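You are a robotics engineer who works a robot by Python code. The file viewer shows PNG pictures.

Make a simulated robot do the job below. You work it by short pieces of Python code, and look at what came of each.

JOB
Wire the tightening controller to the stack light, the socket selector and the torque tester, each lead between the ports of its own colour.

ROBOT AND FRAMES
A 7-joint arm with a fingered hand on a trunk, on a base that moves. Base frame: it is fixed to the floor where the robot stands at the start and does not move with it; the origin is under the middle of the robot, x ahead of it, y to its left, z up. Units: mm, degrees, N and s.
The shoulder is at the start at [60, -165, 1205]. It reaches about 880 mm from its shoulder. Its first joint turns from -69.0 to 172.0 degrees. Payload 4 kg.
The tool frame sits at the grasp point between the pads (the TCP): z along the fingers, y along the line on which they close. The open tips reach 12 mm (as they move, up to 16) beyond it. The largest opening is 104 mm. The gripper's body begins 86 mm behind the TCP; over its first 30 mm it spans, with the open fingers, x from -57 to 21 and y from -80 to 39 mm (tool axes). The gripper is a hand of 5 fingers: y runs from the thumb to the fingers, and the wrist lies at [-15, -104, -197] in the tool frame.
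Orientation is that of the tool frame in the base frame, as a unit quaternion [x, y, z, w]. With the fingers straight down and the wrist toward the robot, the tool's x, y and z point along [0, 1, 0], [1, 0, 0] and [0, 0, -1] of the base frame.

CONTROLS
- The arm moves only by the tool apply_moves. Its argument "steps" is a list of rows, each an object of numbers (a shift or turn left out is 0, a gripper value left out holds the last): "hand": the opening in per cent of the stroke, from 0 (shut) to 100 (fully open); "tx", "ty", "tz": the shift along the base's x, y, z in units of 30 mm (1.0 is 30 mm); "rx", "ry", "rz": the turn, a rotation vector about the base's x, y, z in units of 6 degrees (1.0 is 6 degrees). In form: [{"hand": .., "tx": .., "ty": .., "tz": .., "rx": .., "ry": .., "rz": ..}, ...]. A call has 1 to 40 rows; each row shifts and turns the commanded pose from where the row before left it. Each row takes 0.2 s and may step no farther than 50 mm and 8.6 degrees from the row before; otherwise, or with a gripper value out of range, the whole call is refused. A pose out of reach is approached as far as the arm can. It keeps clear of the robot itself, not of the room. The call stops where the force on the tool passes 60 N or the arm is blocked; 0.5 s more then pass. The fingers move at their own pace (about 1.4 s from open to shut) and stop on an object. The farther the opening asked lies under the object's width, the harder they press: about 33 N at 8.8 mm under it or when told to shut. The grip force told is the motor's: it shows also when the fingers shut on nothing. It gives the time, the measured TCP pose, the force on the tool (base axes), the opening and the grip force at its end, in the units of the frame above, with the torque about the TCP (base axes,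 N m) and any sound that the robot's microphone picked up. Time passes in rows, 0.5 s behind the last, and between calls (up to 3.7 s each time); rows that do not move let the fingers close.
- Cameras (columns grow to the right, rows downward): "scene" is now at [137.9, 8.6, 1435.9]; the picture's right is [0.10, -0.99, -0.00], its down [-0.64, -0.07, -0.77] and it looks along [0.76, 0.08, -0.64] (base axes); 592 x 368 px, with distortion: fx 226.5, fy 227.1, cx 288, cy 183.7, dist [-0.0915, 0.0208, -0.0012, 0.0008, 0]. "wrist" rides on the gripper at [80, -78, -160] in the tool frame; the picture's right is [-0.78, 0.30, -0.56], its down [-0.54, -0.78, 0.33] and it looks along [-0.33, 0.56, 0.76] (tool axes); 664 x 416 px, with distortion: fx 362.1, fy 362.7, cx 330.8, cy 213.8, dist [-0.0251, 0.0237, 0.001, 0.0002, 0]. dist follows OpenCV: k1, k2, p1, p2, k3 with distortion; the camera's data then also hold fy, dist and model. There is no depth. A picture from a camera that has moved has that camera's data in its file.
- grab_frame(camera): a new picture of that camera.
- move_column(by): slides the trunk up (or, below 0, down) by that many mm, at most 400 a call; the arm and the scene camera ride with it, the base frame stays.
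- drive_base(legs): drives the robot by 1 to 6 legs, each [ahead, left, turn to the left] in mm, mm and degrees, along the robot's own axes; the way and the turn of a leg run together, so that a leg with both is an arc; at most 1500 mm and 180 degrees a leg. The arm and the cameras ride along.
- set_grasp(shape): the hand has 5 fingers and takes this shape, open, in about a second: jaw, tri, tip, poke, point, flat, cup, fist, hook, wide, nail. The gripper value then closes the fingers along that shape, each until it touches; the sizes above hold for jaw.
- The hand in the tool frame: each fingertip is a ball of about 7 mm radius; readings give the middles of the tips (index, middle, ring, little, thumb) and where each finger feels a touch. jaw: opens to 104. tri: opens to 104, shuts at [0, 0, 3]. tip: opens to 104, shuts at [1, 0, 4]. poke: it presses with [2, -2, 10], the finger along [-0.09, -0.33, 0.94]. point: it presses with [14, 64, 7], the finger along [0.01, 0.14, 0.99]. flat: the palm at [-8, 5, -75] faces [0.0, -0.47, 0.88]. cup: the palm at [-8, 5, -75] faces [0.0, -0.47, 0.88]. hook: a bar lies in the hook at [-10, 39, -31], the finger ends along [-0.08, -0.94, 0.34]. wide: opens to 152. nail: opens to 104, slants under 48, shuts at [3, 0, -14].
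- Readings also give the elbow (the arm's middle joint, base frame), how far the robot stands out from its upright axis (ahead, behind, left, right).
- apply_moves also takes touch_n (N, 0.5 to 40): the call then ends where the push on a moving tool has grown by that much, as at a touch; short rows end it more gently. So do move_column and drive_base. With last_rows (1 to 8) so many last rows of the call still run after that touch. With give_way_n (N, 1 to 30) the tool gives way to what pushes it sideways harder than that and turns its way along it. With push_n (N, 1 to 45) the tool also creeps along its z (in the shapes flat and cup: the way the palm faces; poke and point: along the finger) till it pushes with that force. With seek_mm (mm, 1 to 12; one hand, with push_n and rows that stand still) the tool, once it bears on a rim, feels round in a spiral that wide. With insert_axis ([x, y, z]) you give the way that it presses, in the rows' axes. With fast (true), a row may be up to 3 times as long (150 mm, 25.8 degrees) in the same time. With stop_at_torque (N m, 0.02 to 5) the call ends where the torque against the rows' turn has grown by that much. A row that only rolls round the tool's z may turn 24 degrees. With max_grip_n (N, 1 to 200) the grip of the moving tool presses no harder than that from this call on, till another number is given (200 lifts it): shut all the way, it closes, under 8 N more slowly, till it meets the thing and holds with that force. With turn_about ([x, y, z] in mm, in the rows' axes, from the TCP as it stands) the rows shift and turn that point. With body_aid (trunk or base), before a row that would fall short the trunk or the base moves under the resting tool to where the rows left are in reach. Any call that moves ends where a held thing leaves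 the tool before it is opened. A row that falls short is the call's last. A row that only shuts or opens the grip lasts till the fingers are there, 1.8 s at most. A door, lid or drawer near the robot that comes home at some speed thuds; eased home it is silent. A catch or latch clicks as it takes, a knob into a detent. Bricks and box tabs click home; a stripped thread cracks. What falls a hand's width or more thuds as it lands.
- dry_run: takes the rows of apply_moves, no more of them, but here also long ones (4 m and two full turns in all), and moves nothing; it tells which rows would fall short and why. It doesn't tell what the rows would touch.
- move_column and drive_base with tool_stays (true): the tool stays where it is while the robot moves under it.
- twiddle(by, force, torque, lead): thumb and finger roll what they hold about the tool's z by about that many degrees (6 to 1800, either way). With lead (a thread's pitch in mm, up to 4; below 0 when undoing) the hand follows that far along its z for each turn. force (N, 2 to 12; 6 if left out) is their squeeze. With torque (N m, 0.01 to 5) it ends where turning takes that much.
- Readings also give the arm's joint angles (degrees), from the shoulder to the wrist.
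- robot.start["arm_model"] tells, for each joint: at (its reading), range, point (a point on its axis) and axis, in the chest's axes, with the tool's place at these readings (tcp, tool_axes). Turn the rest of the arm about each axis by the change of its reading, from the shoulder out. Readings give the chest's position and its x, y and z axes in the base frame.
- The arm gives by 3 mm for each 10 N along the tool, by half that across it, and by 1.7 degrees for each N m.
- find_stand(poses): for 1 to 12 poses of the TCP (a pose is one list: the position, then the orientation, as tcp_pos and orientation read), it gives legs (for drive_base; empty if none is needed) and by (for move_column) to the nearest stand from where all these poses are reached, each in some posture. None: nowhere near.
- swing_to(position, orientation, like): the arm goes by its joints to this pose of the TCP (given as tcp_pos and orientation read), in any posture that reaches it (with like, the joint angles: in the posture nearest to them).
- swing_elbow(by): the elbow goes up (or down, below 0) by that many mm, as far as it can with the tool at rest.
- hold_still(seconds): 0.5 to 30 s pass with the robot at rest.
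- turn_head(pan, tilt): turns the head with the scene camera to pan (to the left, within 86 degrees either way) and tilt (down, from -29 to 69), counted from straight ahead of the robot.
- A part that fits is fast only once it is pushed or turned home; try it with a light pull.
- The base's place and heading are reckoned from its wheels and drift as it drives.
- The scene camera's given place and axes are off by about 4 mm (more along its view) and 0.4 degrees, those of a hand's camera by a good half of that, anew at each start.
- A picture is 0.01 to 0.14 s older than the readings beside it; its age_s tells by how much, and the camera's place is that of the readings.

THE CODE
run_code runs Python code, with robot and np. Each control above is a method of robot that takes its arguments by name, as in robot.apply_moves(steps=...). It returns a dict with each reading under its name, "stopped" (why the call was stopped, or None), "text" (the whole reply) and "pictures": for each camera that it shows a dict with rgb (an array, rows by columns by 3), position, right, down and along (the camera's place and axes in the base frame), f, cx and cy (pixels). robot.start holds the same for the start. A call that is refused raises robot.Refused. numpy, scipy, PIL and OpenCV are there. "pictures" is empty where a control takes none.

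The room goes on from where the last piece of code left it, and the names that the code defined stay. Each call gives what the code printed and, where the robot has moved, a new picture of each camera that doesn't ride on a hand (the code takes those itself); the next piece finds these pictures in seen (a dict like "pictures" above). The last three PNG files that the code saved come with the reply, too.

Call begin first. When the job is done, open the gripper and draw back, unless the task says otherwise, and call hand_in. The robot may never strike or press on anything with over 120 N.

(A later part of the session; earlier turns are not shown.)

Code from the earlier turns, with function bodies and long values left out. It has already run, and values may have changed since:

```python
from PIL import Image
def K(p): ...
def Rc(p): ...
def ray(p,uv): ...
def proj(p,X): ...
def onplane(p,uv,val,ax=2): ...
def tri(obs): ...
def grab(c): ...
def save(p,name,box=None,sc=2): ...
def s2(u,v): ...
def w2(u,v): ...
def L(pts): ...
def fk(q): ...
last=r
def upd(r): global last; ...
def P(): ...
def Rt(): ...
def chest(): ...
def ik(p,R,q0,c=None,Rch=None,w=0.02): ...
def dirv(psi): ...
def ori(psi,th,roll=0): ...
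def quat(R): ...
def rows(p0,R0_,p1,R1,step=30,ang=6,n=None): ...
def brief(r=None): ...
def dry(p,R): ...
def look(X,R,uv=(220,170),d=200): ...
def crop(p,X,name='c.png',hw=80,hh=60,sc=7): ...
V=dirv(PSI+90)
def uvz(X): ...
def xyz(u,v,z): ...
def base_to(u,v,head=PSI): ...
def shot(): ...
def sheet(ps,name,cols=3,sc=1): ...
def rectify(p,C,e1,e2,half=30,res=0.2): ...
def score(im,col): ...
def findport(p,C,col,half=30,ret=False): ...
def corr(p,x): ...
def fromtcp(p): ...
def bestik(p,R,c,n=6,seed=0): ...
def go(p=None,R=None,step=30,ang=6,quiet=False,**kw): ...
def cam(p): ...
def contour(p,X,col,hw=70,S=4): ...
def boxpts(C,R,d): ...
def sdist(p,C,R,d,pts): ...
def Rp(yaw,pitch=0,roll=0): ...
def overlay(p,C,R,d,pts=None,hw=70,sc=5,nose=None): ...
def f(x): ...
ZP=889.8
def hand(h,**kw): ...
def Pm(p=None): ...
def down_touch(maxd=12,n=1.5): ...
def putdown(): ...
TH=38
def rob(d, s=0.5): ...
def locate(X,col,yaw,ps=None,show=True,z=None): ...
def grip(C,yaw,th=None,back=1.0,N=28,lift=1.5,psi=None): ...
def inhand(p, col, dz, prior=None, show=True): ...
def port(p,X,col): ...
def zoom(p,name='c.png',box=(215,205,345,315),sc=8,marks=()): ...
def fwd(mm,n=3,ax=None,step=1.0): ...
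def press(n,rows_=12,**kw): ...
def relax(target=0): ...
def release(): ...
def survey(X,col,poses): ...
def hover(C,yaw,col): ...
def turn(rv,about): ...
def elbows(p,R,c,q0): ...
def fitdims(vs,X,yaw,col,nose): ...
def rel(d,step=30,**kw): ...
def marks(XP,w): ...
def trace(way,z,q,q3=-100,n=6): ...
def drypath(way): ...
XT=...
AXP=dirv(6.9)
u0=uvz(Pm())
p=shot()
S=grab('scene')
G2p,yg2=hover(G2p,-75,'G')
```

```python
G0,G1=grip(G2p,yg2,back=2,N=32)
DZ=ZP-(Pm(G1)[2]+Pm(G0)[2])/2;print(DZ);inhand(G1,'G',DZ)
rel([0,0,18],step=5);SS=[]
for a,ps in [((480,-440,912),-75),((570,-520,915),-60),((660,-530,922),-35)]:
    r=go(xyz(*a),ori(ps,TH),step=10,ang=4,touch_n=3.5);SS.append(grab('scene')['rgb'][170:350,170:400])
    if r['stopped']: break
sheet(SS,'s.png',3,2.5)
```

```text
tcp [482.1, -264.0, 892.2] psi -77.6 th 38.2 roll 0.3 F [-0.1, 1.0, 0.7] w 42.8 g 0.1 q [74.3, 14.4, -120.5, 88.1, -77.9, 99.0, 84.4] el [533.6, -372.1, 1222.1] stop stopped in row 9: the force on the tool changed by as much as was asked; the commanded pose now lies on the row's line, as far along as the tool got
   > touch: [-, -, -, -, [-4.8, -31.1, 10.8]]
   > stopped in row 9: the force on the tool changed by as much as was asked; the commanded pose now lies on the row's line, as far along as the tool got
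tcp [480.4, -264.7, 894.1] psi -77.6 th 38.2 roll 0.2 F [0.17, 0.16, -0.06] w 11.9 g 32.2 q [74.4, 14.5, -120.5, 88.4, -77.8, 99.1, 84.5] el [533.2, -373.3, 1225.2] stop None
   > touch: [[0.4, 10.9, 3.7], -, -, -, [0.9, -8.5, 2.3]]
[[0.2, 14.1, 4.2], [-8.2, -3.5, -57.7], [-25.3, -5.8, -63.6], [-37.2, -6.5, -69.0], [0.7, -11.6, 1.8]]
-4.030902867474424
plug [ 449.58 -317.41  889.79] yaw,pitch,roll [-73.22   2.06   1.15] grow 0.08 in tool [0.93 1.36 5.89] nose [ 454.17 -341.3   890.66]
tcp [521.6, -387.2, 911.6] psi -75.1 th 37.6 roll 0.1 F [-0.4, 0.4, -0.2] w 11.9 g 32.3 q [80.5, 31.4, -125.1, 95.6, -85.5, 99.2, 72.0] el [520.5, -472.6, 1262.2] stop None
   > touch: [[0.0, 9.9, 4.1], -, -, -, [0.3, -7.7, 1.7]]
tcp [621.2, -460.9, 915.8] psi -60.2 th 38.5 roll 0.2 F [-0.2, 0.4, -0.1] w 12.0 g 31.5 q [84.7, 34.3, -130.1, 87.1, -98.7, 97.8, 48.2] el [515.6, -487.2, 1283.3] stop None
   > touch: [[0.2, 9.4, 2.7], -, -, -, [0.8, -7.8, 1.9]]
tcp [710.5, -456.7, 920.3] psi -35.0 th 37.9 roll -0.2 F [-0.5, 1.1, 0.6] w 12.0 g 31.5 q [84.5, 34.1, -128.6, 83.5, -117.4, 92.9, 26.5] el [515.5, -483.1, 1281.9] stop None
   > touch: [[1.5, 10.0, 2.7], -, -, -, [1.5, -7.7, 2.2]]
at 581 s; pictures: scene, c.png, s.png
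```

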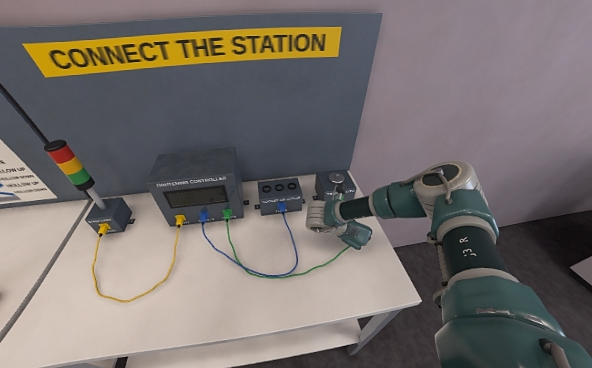

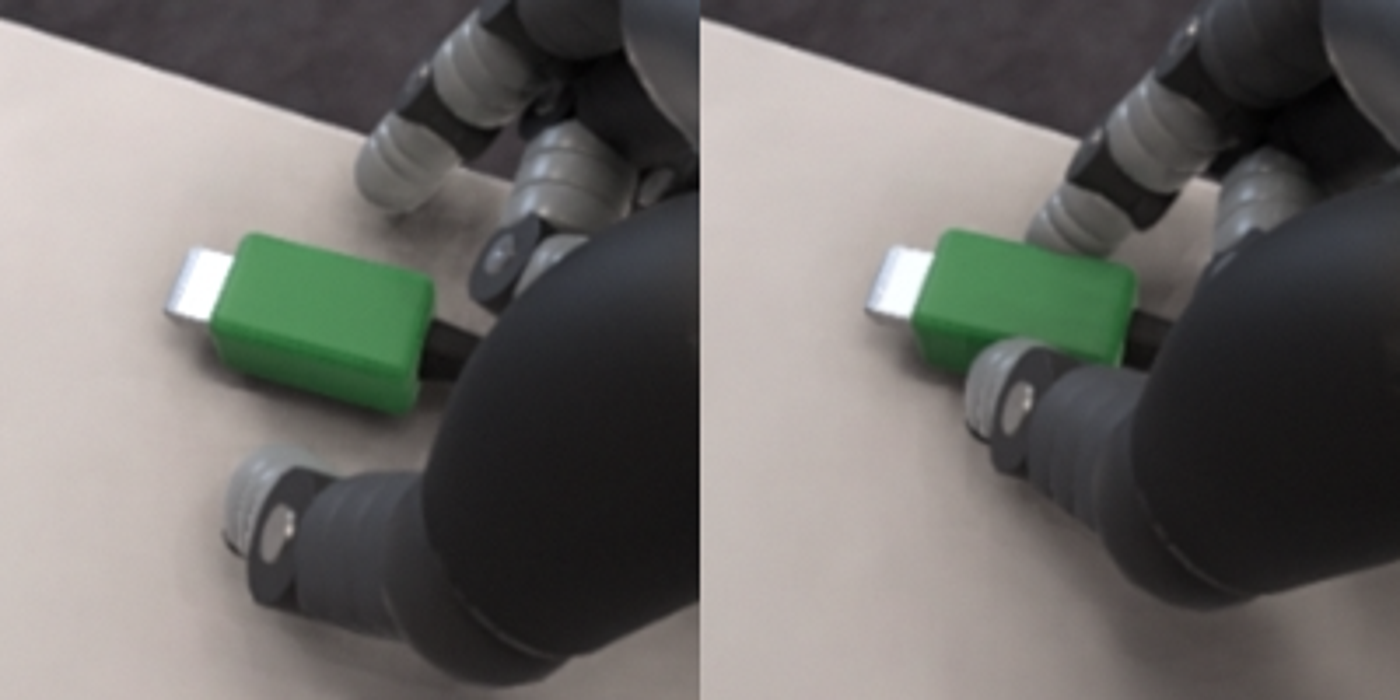

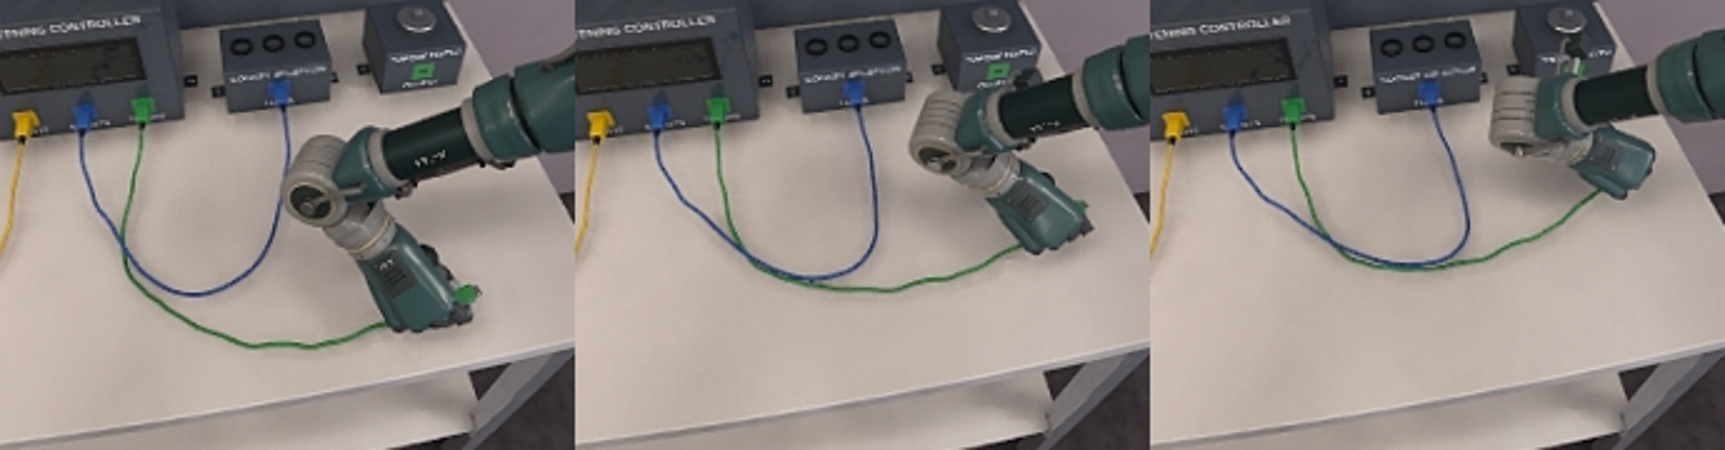

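```python
r=go(xyz(720,-515,929),ori(-10,TH),step=8,ang=4,touch_n=3.5)
if not r['stopped']: r=go(xyz(760,-503,930),ori(4,TH),step=6,ang=3,touch_n=3.5)
p=shot();C,e,N,im=inhand(p,'G',DZ);XP=port(p,XT,'G');Image.fromarray(im).save('fit.png');save(p,'w.png',sc=1.5)
```

```text
tcp [769.9, -440.2, 928.4] psi -9.6 th 38.1 roll 0.0 F [0.4, 0.0, 0.1] w 11.9 g 32.5 q [83.9, 38.2, -126.5, 86.0, -136.9, 82.6, 9.7] el [504.9, -505.6, 1285.1] stop None
   > touch: [[1.5, 10.4, 3.4], -, -, -, [1.8, -8.0, 3.4]]
tcp [806.8, -420.4, 930.5] psi 3.8 th 37.7 roll 0.3 F [0.2, 0.1, -0.6] w 12.0 g 31.8 q [85.0, 38.1, -128.0, 83.7, -142.9, 72.2, 1.5] el [506.7, -507.4, 1291.2] stop None
   > touch: [[1.0, 10.0, 2.7], -, -, -, [1.1, -8.4, 2.8]]
plug [ 765.63 -503.47  926.46] yaw,pitch,roll [3.74 0.98 1.14] grow -0.02 in tool [2.08 1.31 6.73] nose [ 789.96 -504.38  926.88]
port [ 815.29 -503.3   925.2 ] size 31.8 32.4 hole off [0.28 0.82]
at 588 s; pictures: scene, fit.png, w.png
```

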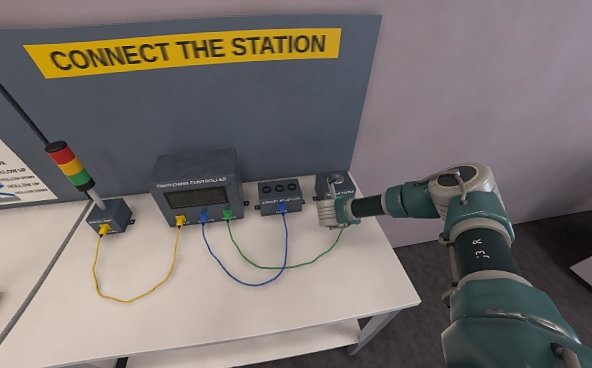

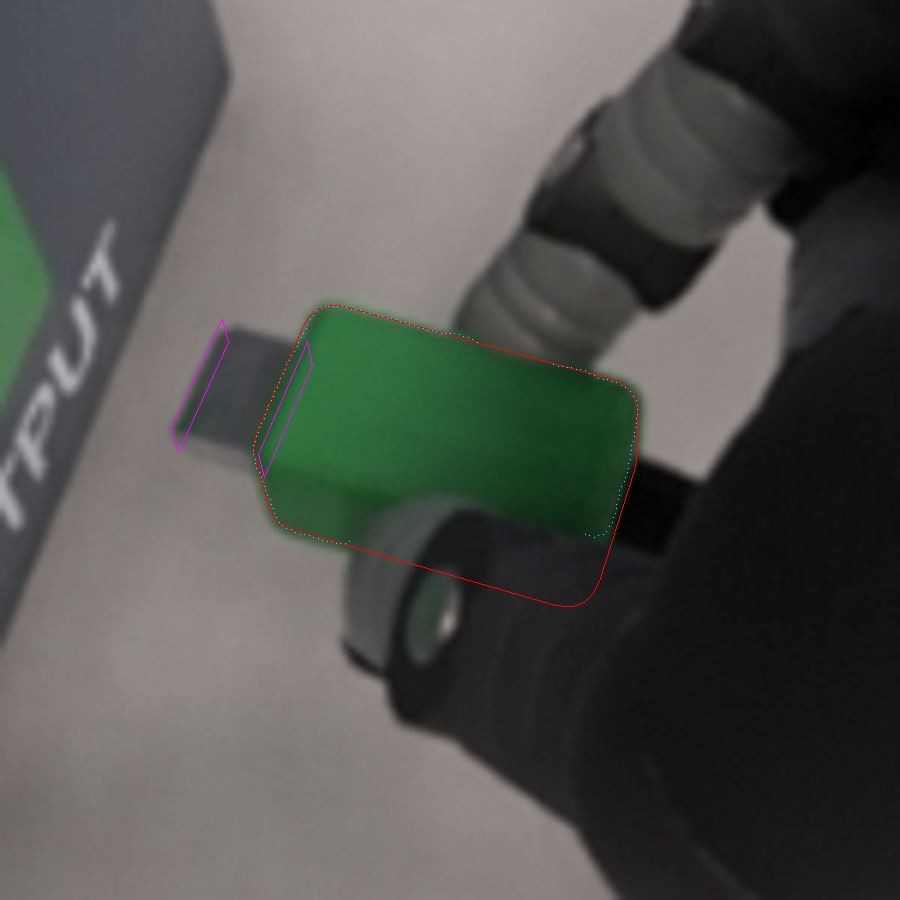

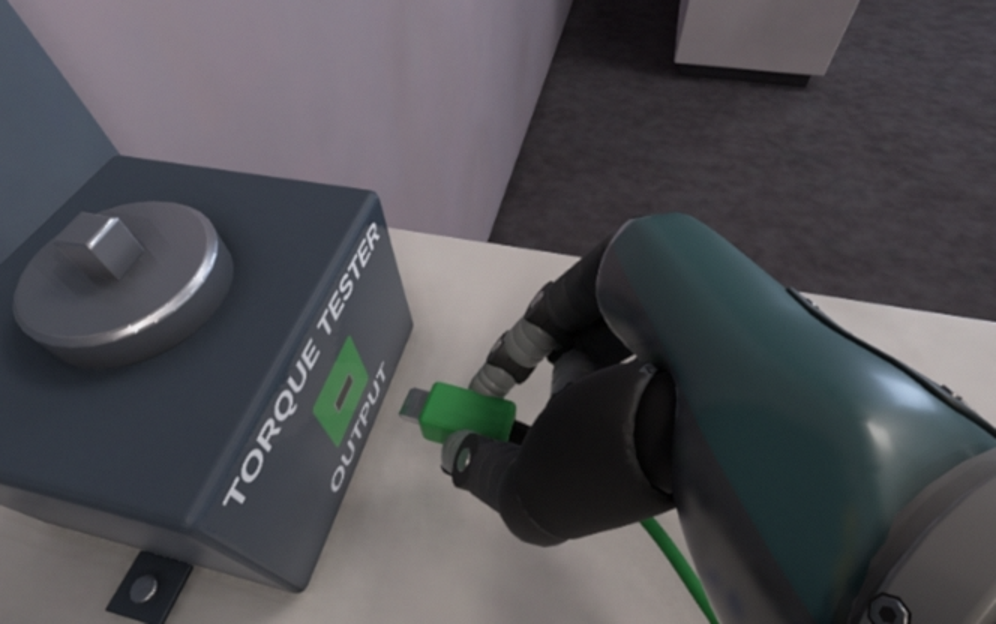

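```python
N[2]=C[2]
turn([0,0,6.9-e[0]],N-Pm(p))
rel(XP-7*AXP+[0,0,1.0]+0.8*V-N,step=4);brief()
p=shot();print(uvz(Pm(p)),Pm(p)[2]+DZ)
zz=zoom(p,box=(205,205,335,315),marks=[XP,XP-8*AXP,XP-16*AXP])
```

```text
tcp [824.7, -418.3, 931.2] psi 7.0 th 38.0 roll -0.1 F [0.5, -1.1, -0.1] w 12.0 g 32.5 q [84.9, 37.4, -128.0, 80.9, -143.9, 68.7, -1.2] el [507.4, -502.4, 1291.5] stop None
   > touch: [[0.6, 10.0, 2.7], -, -, -, [1.4, -7.9, 3.5]]
[ 777.29 -500.81  931.5 ] 927.4696824480623
at 591 s; pictures: scene, c.png
```

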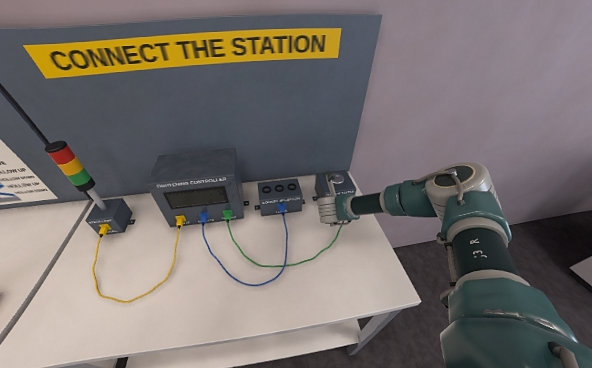

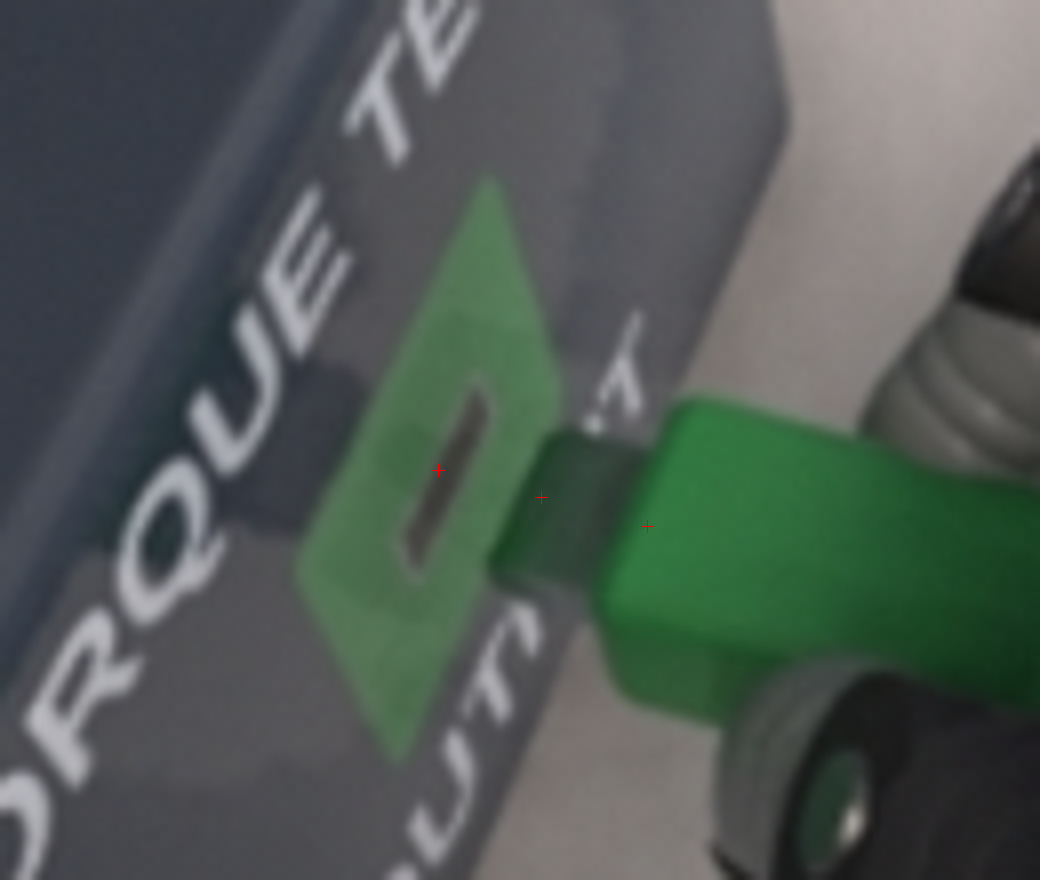

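```python
rel(-0.7*V+[0,0,-0.4]);u0=uvz(Pm());print(u0)
fwd(14,2.5)
p=shot();print(uvz(Pm(p))-u0);zz=zoom(p,box=(205,205,335,315))
```

```text
[ 777.59 -501.85  930.7 ]
tcp [833.5, -419.6, 931.2] psi 7.0 th 38.0 roll -0.1 F [-2.1, -0.4, 0.1] w 11.9 g 32.1 q [84.4, 36.5, -127.6, 78.3, -143.2, 67.6, -2.4] el [509.7, -498.1, 1283.9] stop stopped in row 11: the force on the tool changed by as much as was asked; the commanded pose now lies on the row's line, as far along as the tool got
   > touch: [[1.4, 10.3, 3.5], -, -, -, [-1.0, -7.4, 2.0]]
   > stopped in row 11: the force on the tool changed by as much as was asked; the commanded pose now lies on the row's line, as far along as the tool got
uvz [ 785.95 -503.05  931.2 ] F uvz [-2.13 -0.18  0.1 ]
[ 8.3  -0.91 -0.25]
at 595 s; pictures: scene, c.png
```

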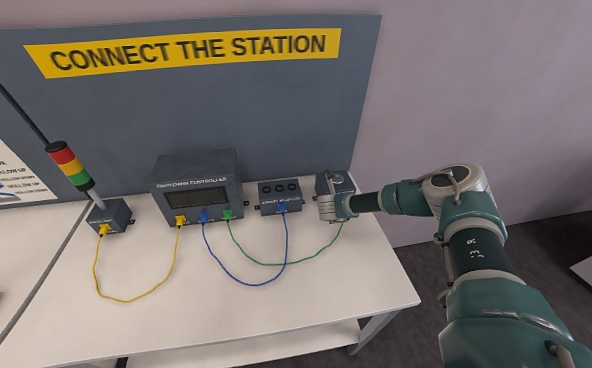

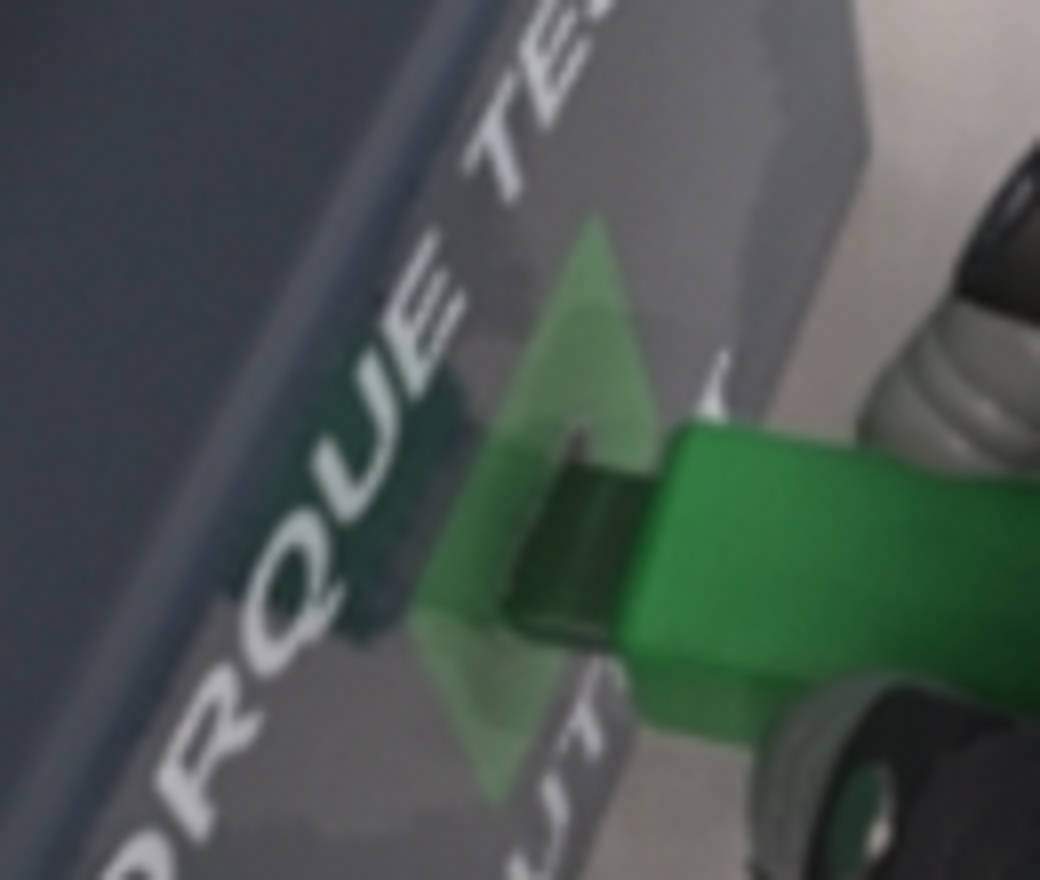

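```python
rel(-4*AXP);brief()
p=shot();print(uvz(Pm(p))-u0);zz=zoom(p,box=(205,205,335,315),marks=[XP,XP-8*AXP,XP-16*AXP])
```

```text
tcp [829.3, -419.0, 931.0] psi 7.0 th 38.0 roll -0.1 F [-0.2, 0.0, -0.5] w 12.0 g 32.3 q [84.6, 37.1, -127.7, 79.5, -143.7, 68.0, -1.9] el [509.8, -500.0, 1289.7] stop None
   > touch: [[0.7, 10.6, 2.6], -, -, -, [-0.4, -8.0, 3.2]]
[ 4.32 -1.05  0.65]
at 596 s; pictures: scene, c.png
```

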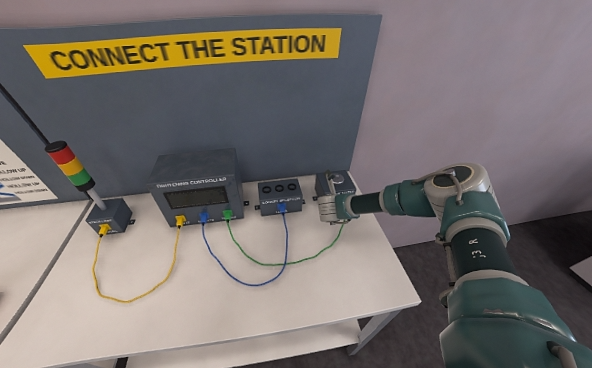

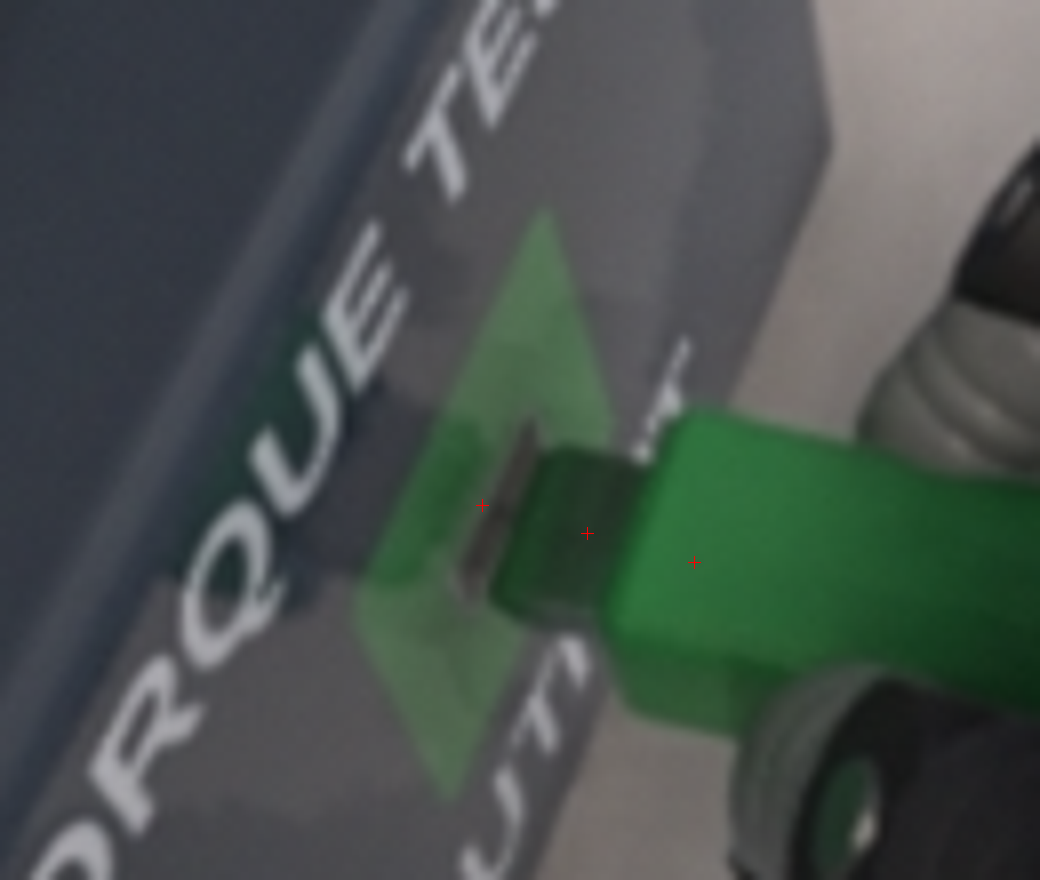

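```python
rel(-1.2*V+[0,0,-1.0]);pa=shot();zoom(pa,'c0.png',box=(205,205,335,315))
fwd(7,2,step=0.5)
p=shot();print(uvz(Pm(p))-u0);zz=zoom(p,box=(205,205,335,315))
```

```text
tcp [831.3, -421.0, 929.8] psi 7.0 th 38.0 roll -0.1 F [-1.1, 0.4, -0.9] w 12.0 g 32.0 q [84.4, 37.0, -127.6, 79.0, -143.7, 67.7, -2.1] el [507.2, -502.5, 1289.1] stop stopped in row 7: the force on the tool changed by as much as was asked; the commanded pose now lies on the row's line, as far along as the tool got
   > touch: [[1.1, 9.0, 3.7], -, -, -, [1.9, -9.1, 3.3]]
   > stopped in row 7: the force on the tool changed by as much as was asked; the commanded pose now lies on the row's line, as far along as the tool got
uvz [ 783.62 -504.22  929.8 ] F uvz [-1.05  0.51 -0.9 ]
[ 6.08 -2.94 -1.05]
at 599 s; pictures: scene, c0.png, c.png
```

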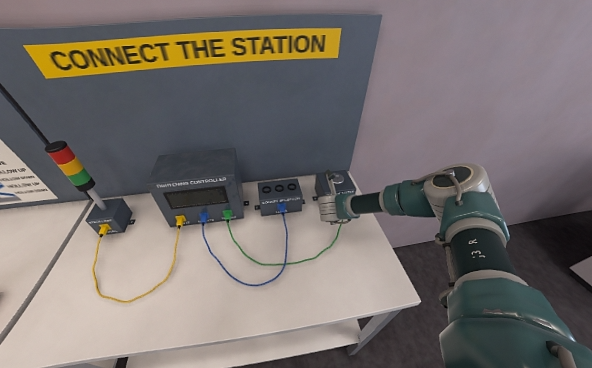

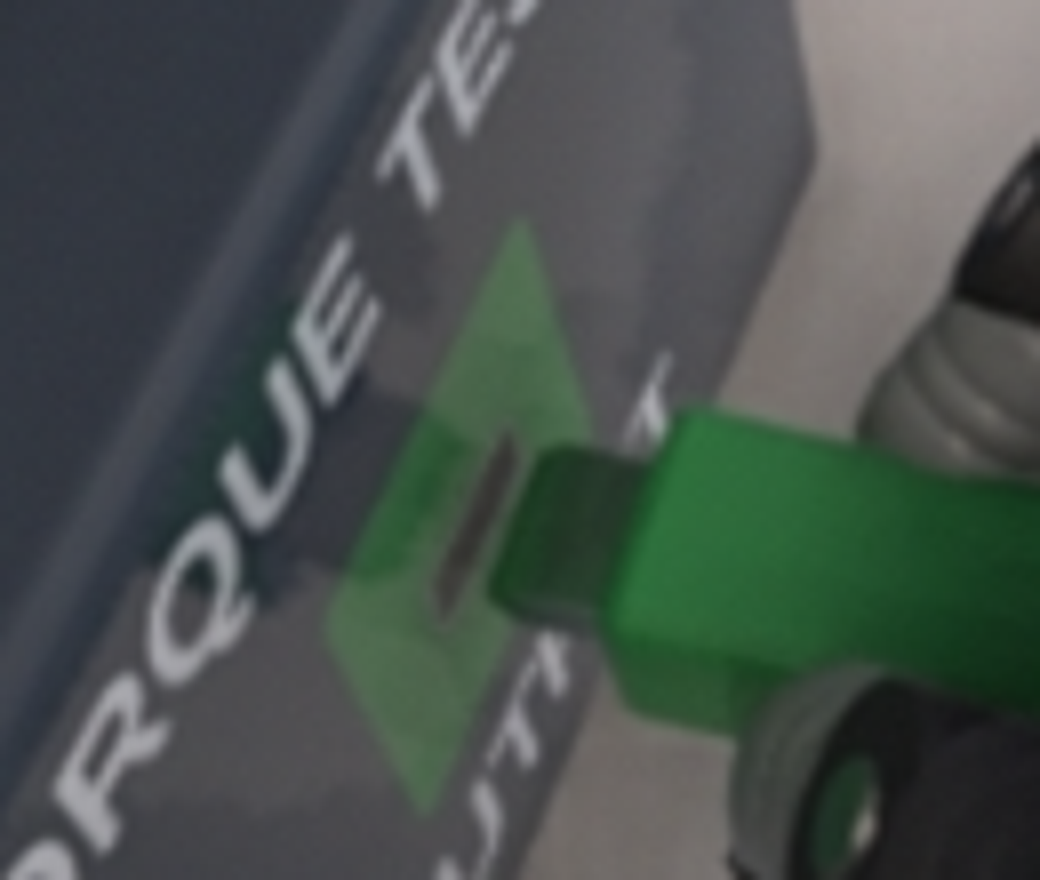

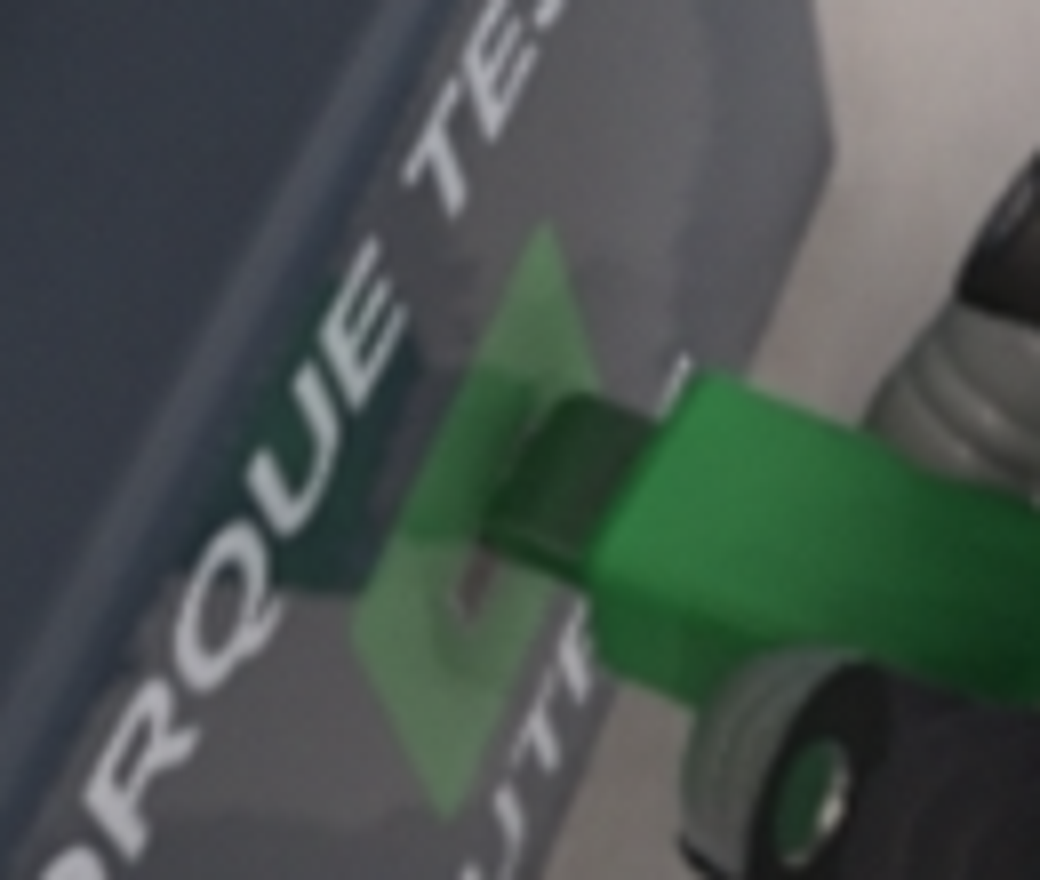

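```python
print(last['fingertips'],last['ft_torque'])
r=upd(robot.hold_still(seconds=1));brief();print(r['fingertips'],r['ft_torque']);pa=shot()
rel(-14*AXP,step=3);brief();print(last['fingertips'])
p=shot();save(p,'w.png',sc=1.5);sheet([q['rgb'][205:335,215:365] for q in (pa,p)],'c.png',2,5)
C,e,N,im=inhand(p,'G',DZ);XP=port(p,XT,'G');Image.fromarray(im).save('fit.png')
```

```text
[[0.7, 12.6, 3.1], [-8.5, -1.9, -58.1], [-25.8, -5.2, -65.7], [-36.7, -5.2, -70.2], [2.8, -13.0, 3.9]] [0.05, 0.0, 0.0]
tcp [831.0, -420.5, 929.9] psi 7.0 th 38.0 roll -0.1 F [-0.86, -0.06, -0.19] w 12.5 g 31.5 q [84.4, 37.1, -127.6, 79.1, -143.7, 67.8, -2.0] el [507.2, -502.5, 1289.1] stop None
   > touch: [[0.2, 9.2, 2.8], -, -, -, [-0.2, -8.7, 2.7]]
[[0.7, 12.6, 3.1], [-8.5, -1.9, -58.1], [-25.8, -5.2, -65.7], [-36.7, -5.2, -70.2], [0.0, -12.4, 2.5]] [0.01, -0.03, -0.03]
tcp [819.0, -421.6, 930.0] psi 7.0 th 38.0 roll -0.1 F [0.4, -0.2, 0.2] w 12.0 g 32.2 q [84.7, 38.5, -128.0, 82.3, -144.9, 69.2, -0.6] el [505.4, -508.7, 1288.7] stop None
   > touch: [[0.2, 10.1, 3.3], -, -, -, [-0.6, -7.9, 2.7]]
[[0.7, 12.6, 3.1], [-8.5, -1.9, -58.1], [-25.8, -5.2, -65.7], [-36.7, -5.2, -70.2], [-2.0, -12.9, 2.4]]
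plug [ 775.08 -504.1   925.2 ] yaw,pitch,roll [11.1   0.18 -0.57] grow -0.15 in tool [0.89 0.22 5.84] nose [ 799.33 -501.9   925.27]
port [ 815.43 -502.9   925.2 ] size 31.8 32.4 hole off [0.19 0.74]
at 602 s; pictures: scene, w.png, c.png, fit.png
```

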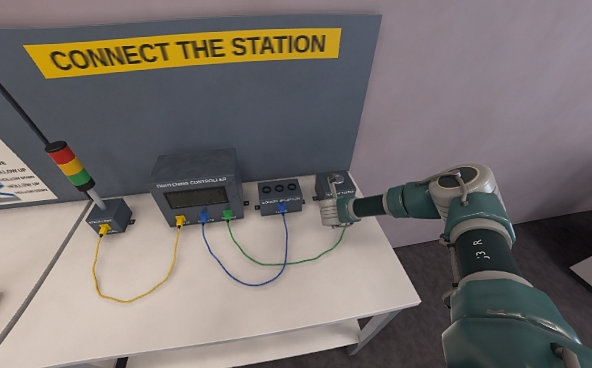

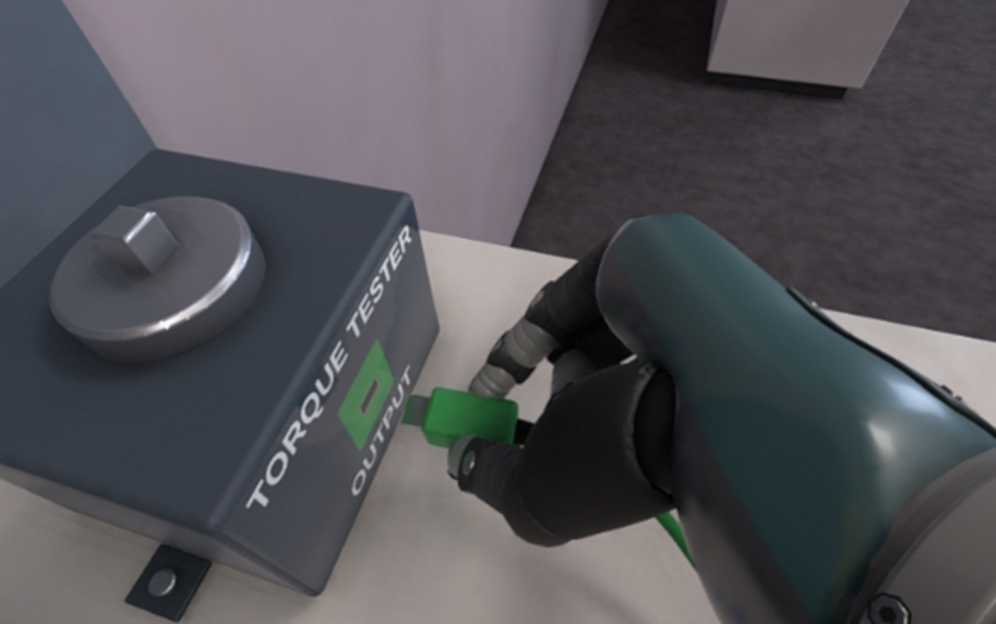

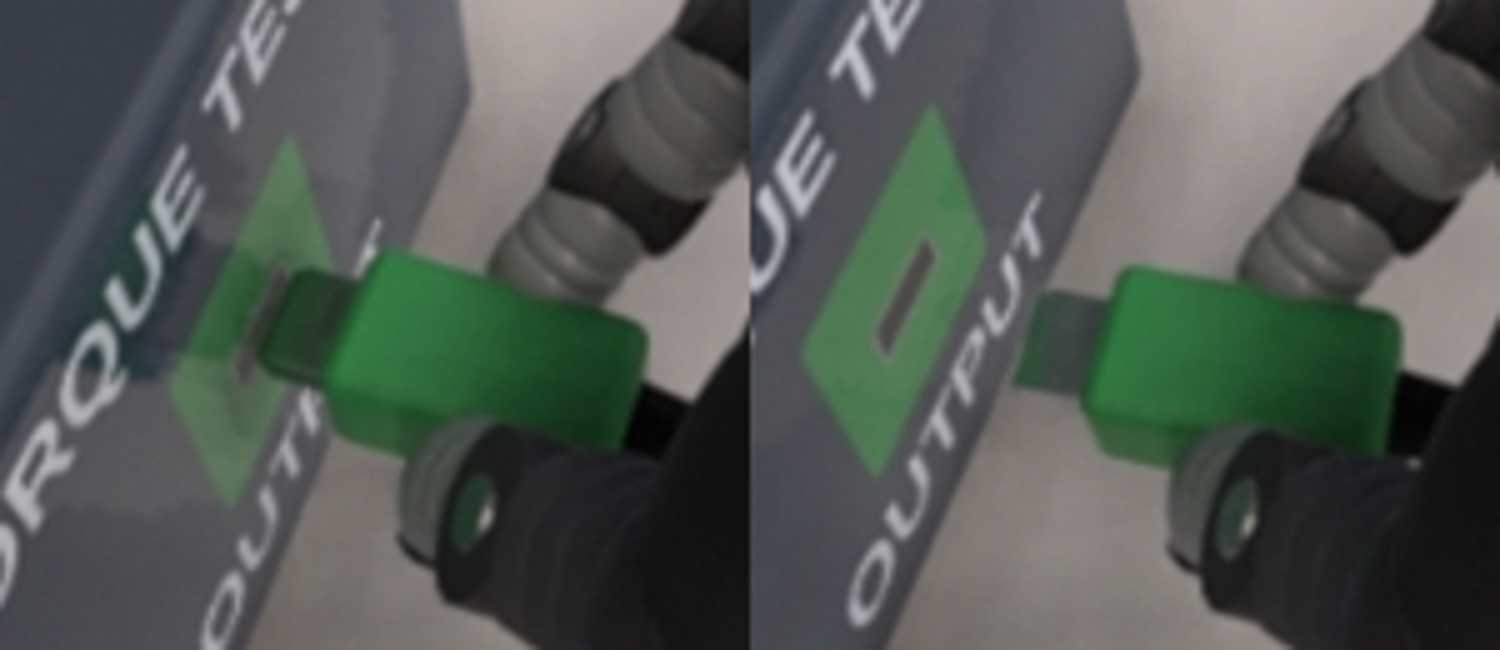

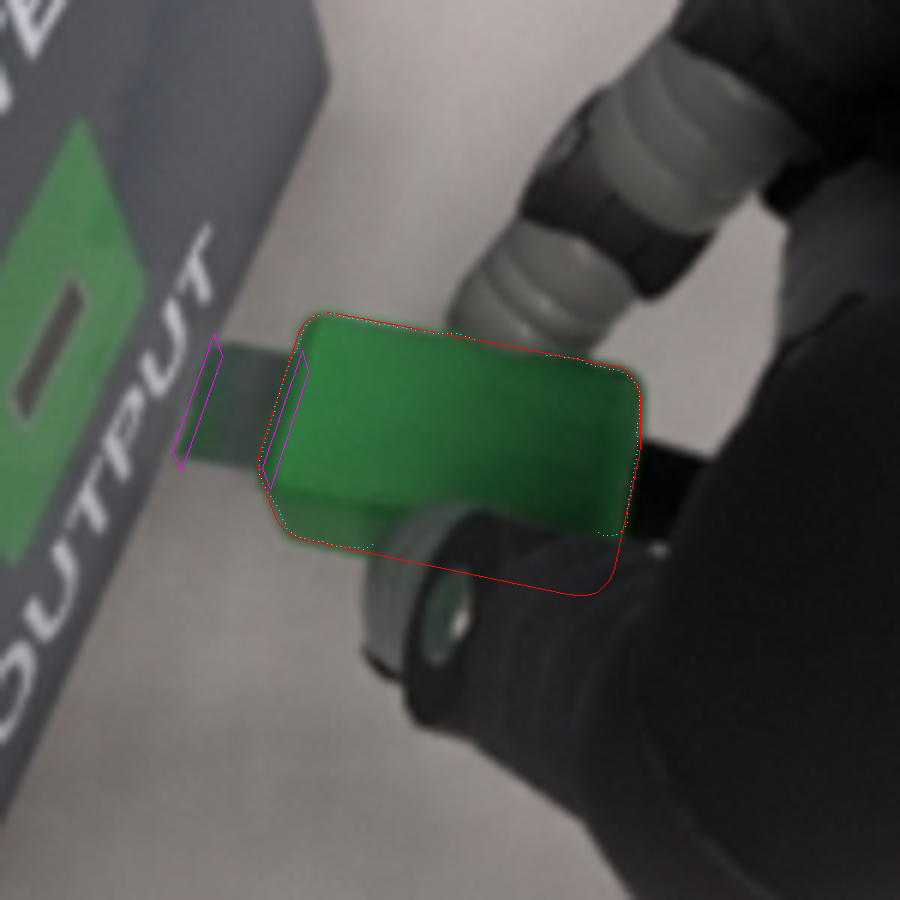

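```python
ims=[]
for i in range(6):
    r=upd(robot.hold_still(seconds=0.5+0.13*i));p=shot();ims.append(p['rgb'][225:335,235:365]);print(r['fingertips'][0],r['fingertips'][4],r['mean force'],r['width']);inhand(p,'G',DZ)
sheet(ims,'c.png',3,4)
```

```text
[0.7, 12.6, 3.1] [-1.6, -12.6, 2.9] [0.19, -0.03, 0.15] 12.0
plug [ 776.21 -504.32  925.14] yaw,pitch,roll [7.07 1.97 0.61] grow -0.11 in tool [1.85 0.52 6.6 ] nose [ 800.54 -503.82  925.98]
[0.7, 12.6, 3.1] [2.9, -13.5, 2.8] [0.19, -0.2, -0.12] 12.2
plug [ 777.35 -504.68  925.18] yaw,pitch,roll [0.86 2.08 1.63] grow 0.18 in tool [2.73 0.85 7.24] nose [ 801.59 -506.82  926.06]
[0.7, 12.6, 3.1] [2.9, -13.5, 2.8] [0.11, 0.21, -0.19] 12.2
plug [ 777.15 -504.64  925.17] yaw,pitch,roll [1.43 2.01 1.57] grow 0.14 in tool [2.56 0.8  7.12] nose [ 801.41 -506.54  926.02]
[0.7, 12.6, 3.1] [2.4, -12.7, 3.3] [-0.02, -0.43, -0.3] 12.2
plug [ 776.66 -504.47  925.16] yaw,pitch,roll [2.98 1.56 1.46] grow 0.05 in tool [2.17 0.67 6.83] nose [ 800.97 -505.71  925.82]
[0.7, 12.6, 3.1] [2.4, -12.7, 3.3] [0.02, 0.16, -0.26] 12.2
plug [ 776.65 -504.46  925.16] yaw,pitch,roll [2.82 1.46 1.41] grow 0.06 in tool [2.16 0.66 6.82] nose [ 800.96 -505.77  925.78]
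[0.7, 12.6, 3.1] [2.4, -12.7, 3.3] [0.25, 0.17, -0.26] 12.2
plug [ 776.68 -504.48  925.15] yaw,pitch,roll [2.98 1.64 1.43] grow 0.04 in tool [2.19 0.68 6.84] nose [ 800.99 -505.71  925.85]
at 607 s; pictures: scene, c.png
```

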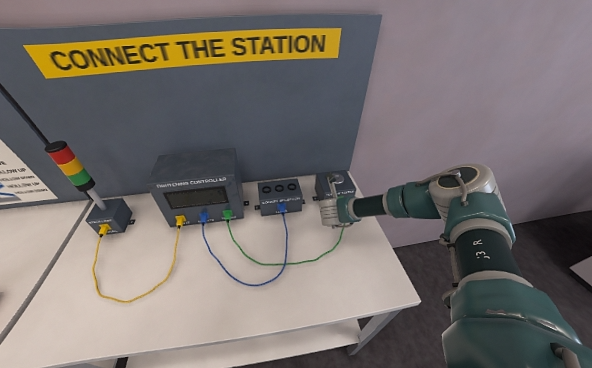

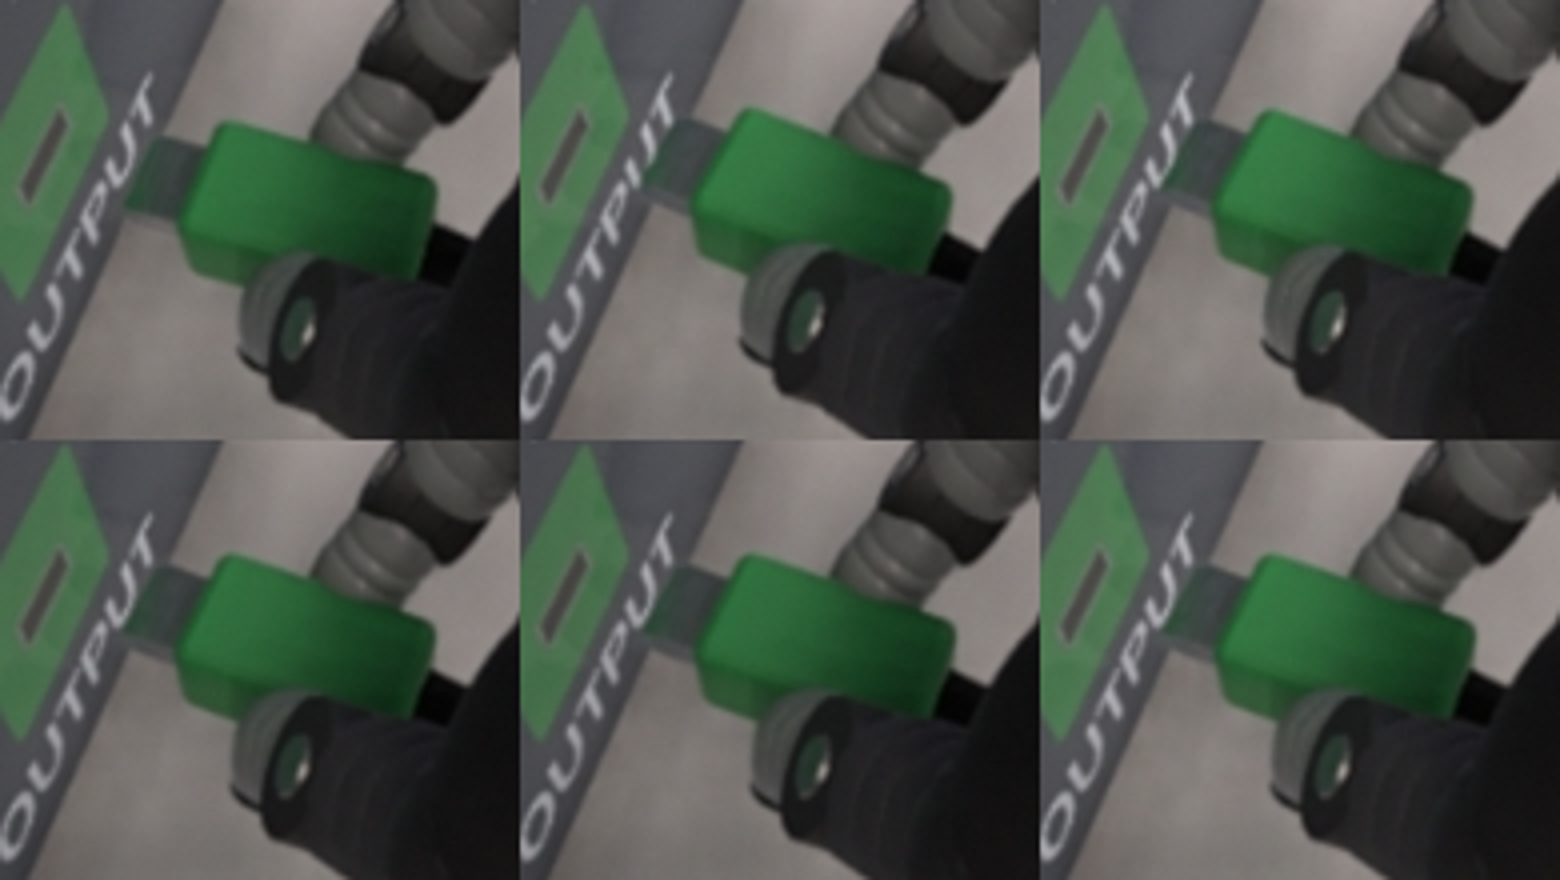

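```python
upd(robot.hold_still(seconds=2));p=shot();C,e,N,im=inhand(p,'G',DZ);XP=port(p,XT,'G')
turn([0,0,np.clip(6.9-e[0],-4,4)],N-Pm(p));upd(robot.hold_still(seconds=1.5))
p=shot();C,e,N,im=inhand(p,'G',DZ);XP=port(p,XT,'G');brief();print(last['fingertips'])
d=XP-5*AXP+0.5*V-N;d[2]=929.6-Pm(p)[2];print(uvz(d))
rel(d,step=2);upd(robot.hold_still(seconds=1));brief();print(last['fingertips'])
p=shot();print(uvz(Pm(p)));zz=zoom(p,box=(205,205,335,315),marks=[XP,XP-8*AXP,XP-16*AXP])
```

```text
plug [ 776.52 -504.36  925.14] yaw,pitch,roll [6.93 2.33 0.84] grow -0.05 in tool [2.06 0.51 6.76] nose [ 800.85 -503.92  926.13]
port [ 815.5  -502.83  925.2 ] size 31.8 32.2 hole off [0.27 0.75]
plug [ 777.38 -504.73  925.18] yaw,pitch,roll [-0.45  2.13  2.29] grow 0.23 in tool [2.75 0.89 7.25] nose [ 801.56 -507.42  926.09]
port [ 815.5  -502.88  925.2 ] size 31.8 32.4 hole off [0.19 0.74]
tcp [819.0, -421.5, 929.9] psi 7.0 th 38.0 roll -0.1 F [-0.01, -0.03, -0.28] w 12.4 g 32.1 q [84.7, 38.5, -128.0, 82.3, -144.9, 69.2, -0.6] el [505.4, -508.7, 1288.7] stop None
   > touch: [[1.2, 9.2, 2.8], -, -, -, [2.3, -9.4, 2.8]]
[[0.7, 12.6, 3.1], [-8.5, -1.9, -58.1], [-25.8, -5.2, -65.7], [-36.7, -5.2, -70.2], [2.2, -13.0, 3.0]]
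[8.94 4.96 0.4 ]
tcp [825.9, -415.2, 930.5] psi 7.0 th 38.0 roll -0.1 F [0.01, -0.08, -0.23] w 12.1 g 31.8 q [84.4, 37.1, -127.4, 80.3, -144.0, 68.9, -1.5] el [509.7, -502.1, 1287.1] stop None
   > touch: [[-0.1, 9.1, 3.3], -, -, -, [-2.5, -8.3, 1.7]]
[[0.7, 12.6, 3.1], [-8.5, -1.9, -58.1], [-25.8, -5.2, -65.7], [-36.7, -5.2, -70.2], [-4.0, -12.8, 1.6]]
[ 779.15 -498.39  931.  ]
at 614 s; pictures: scene, c.png
```

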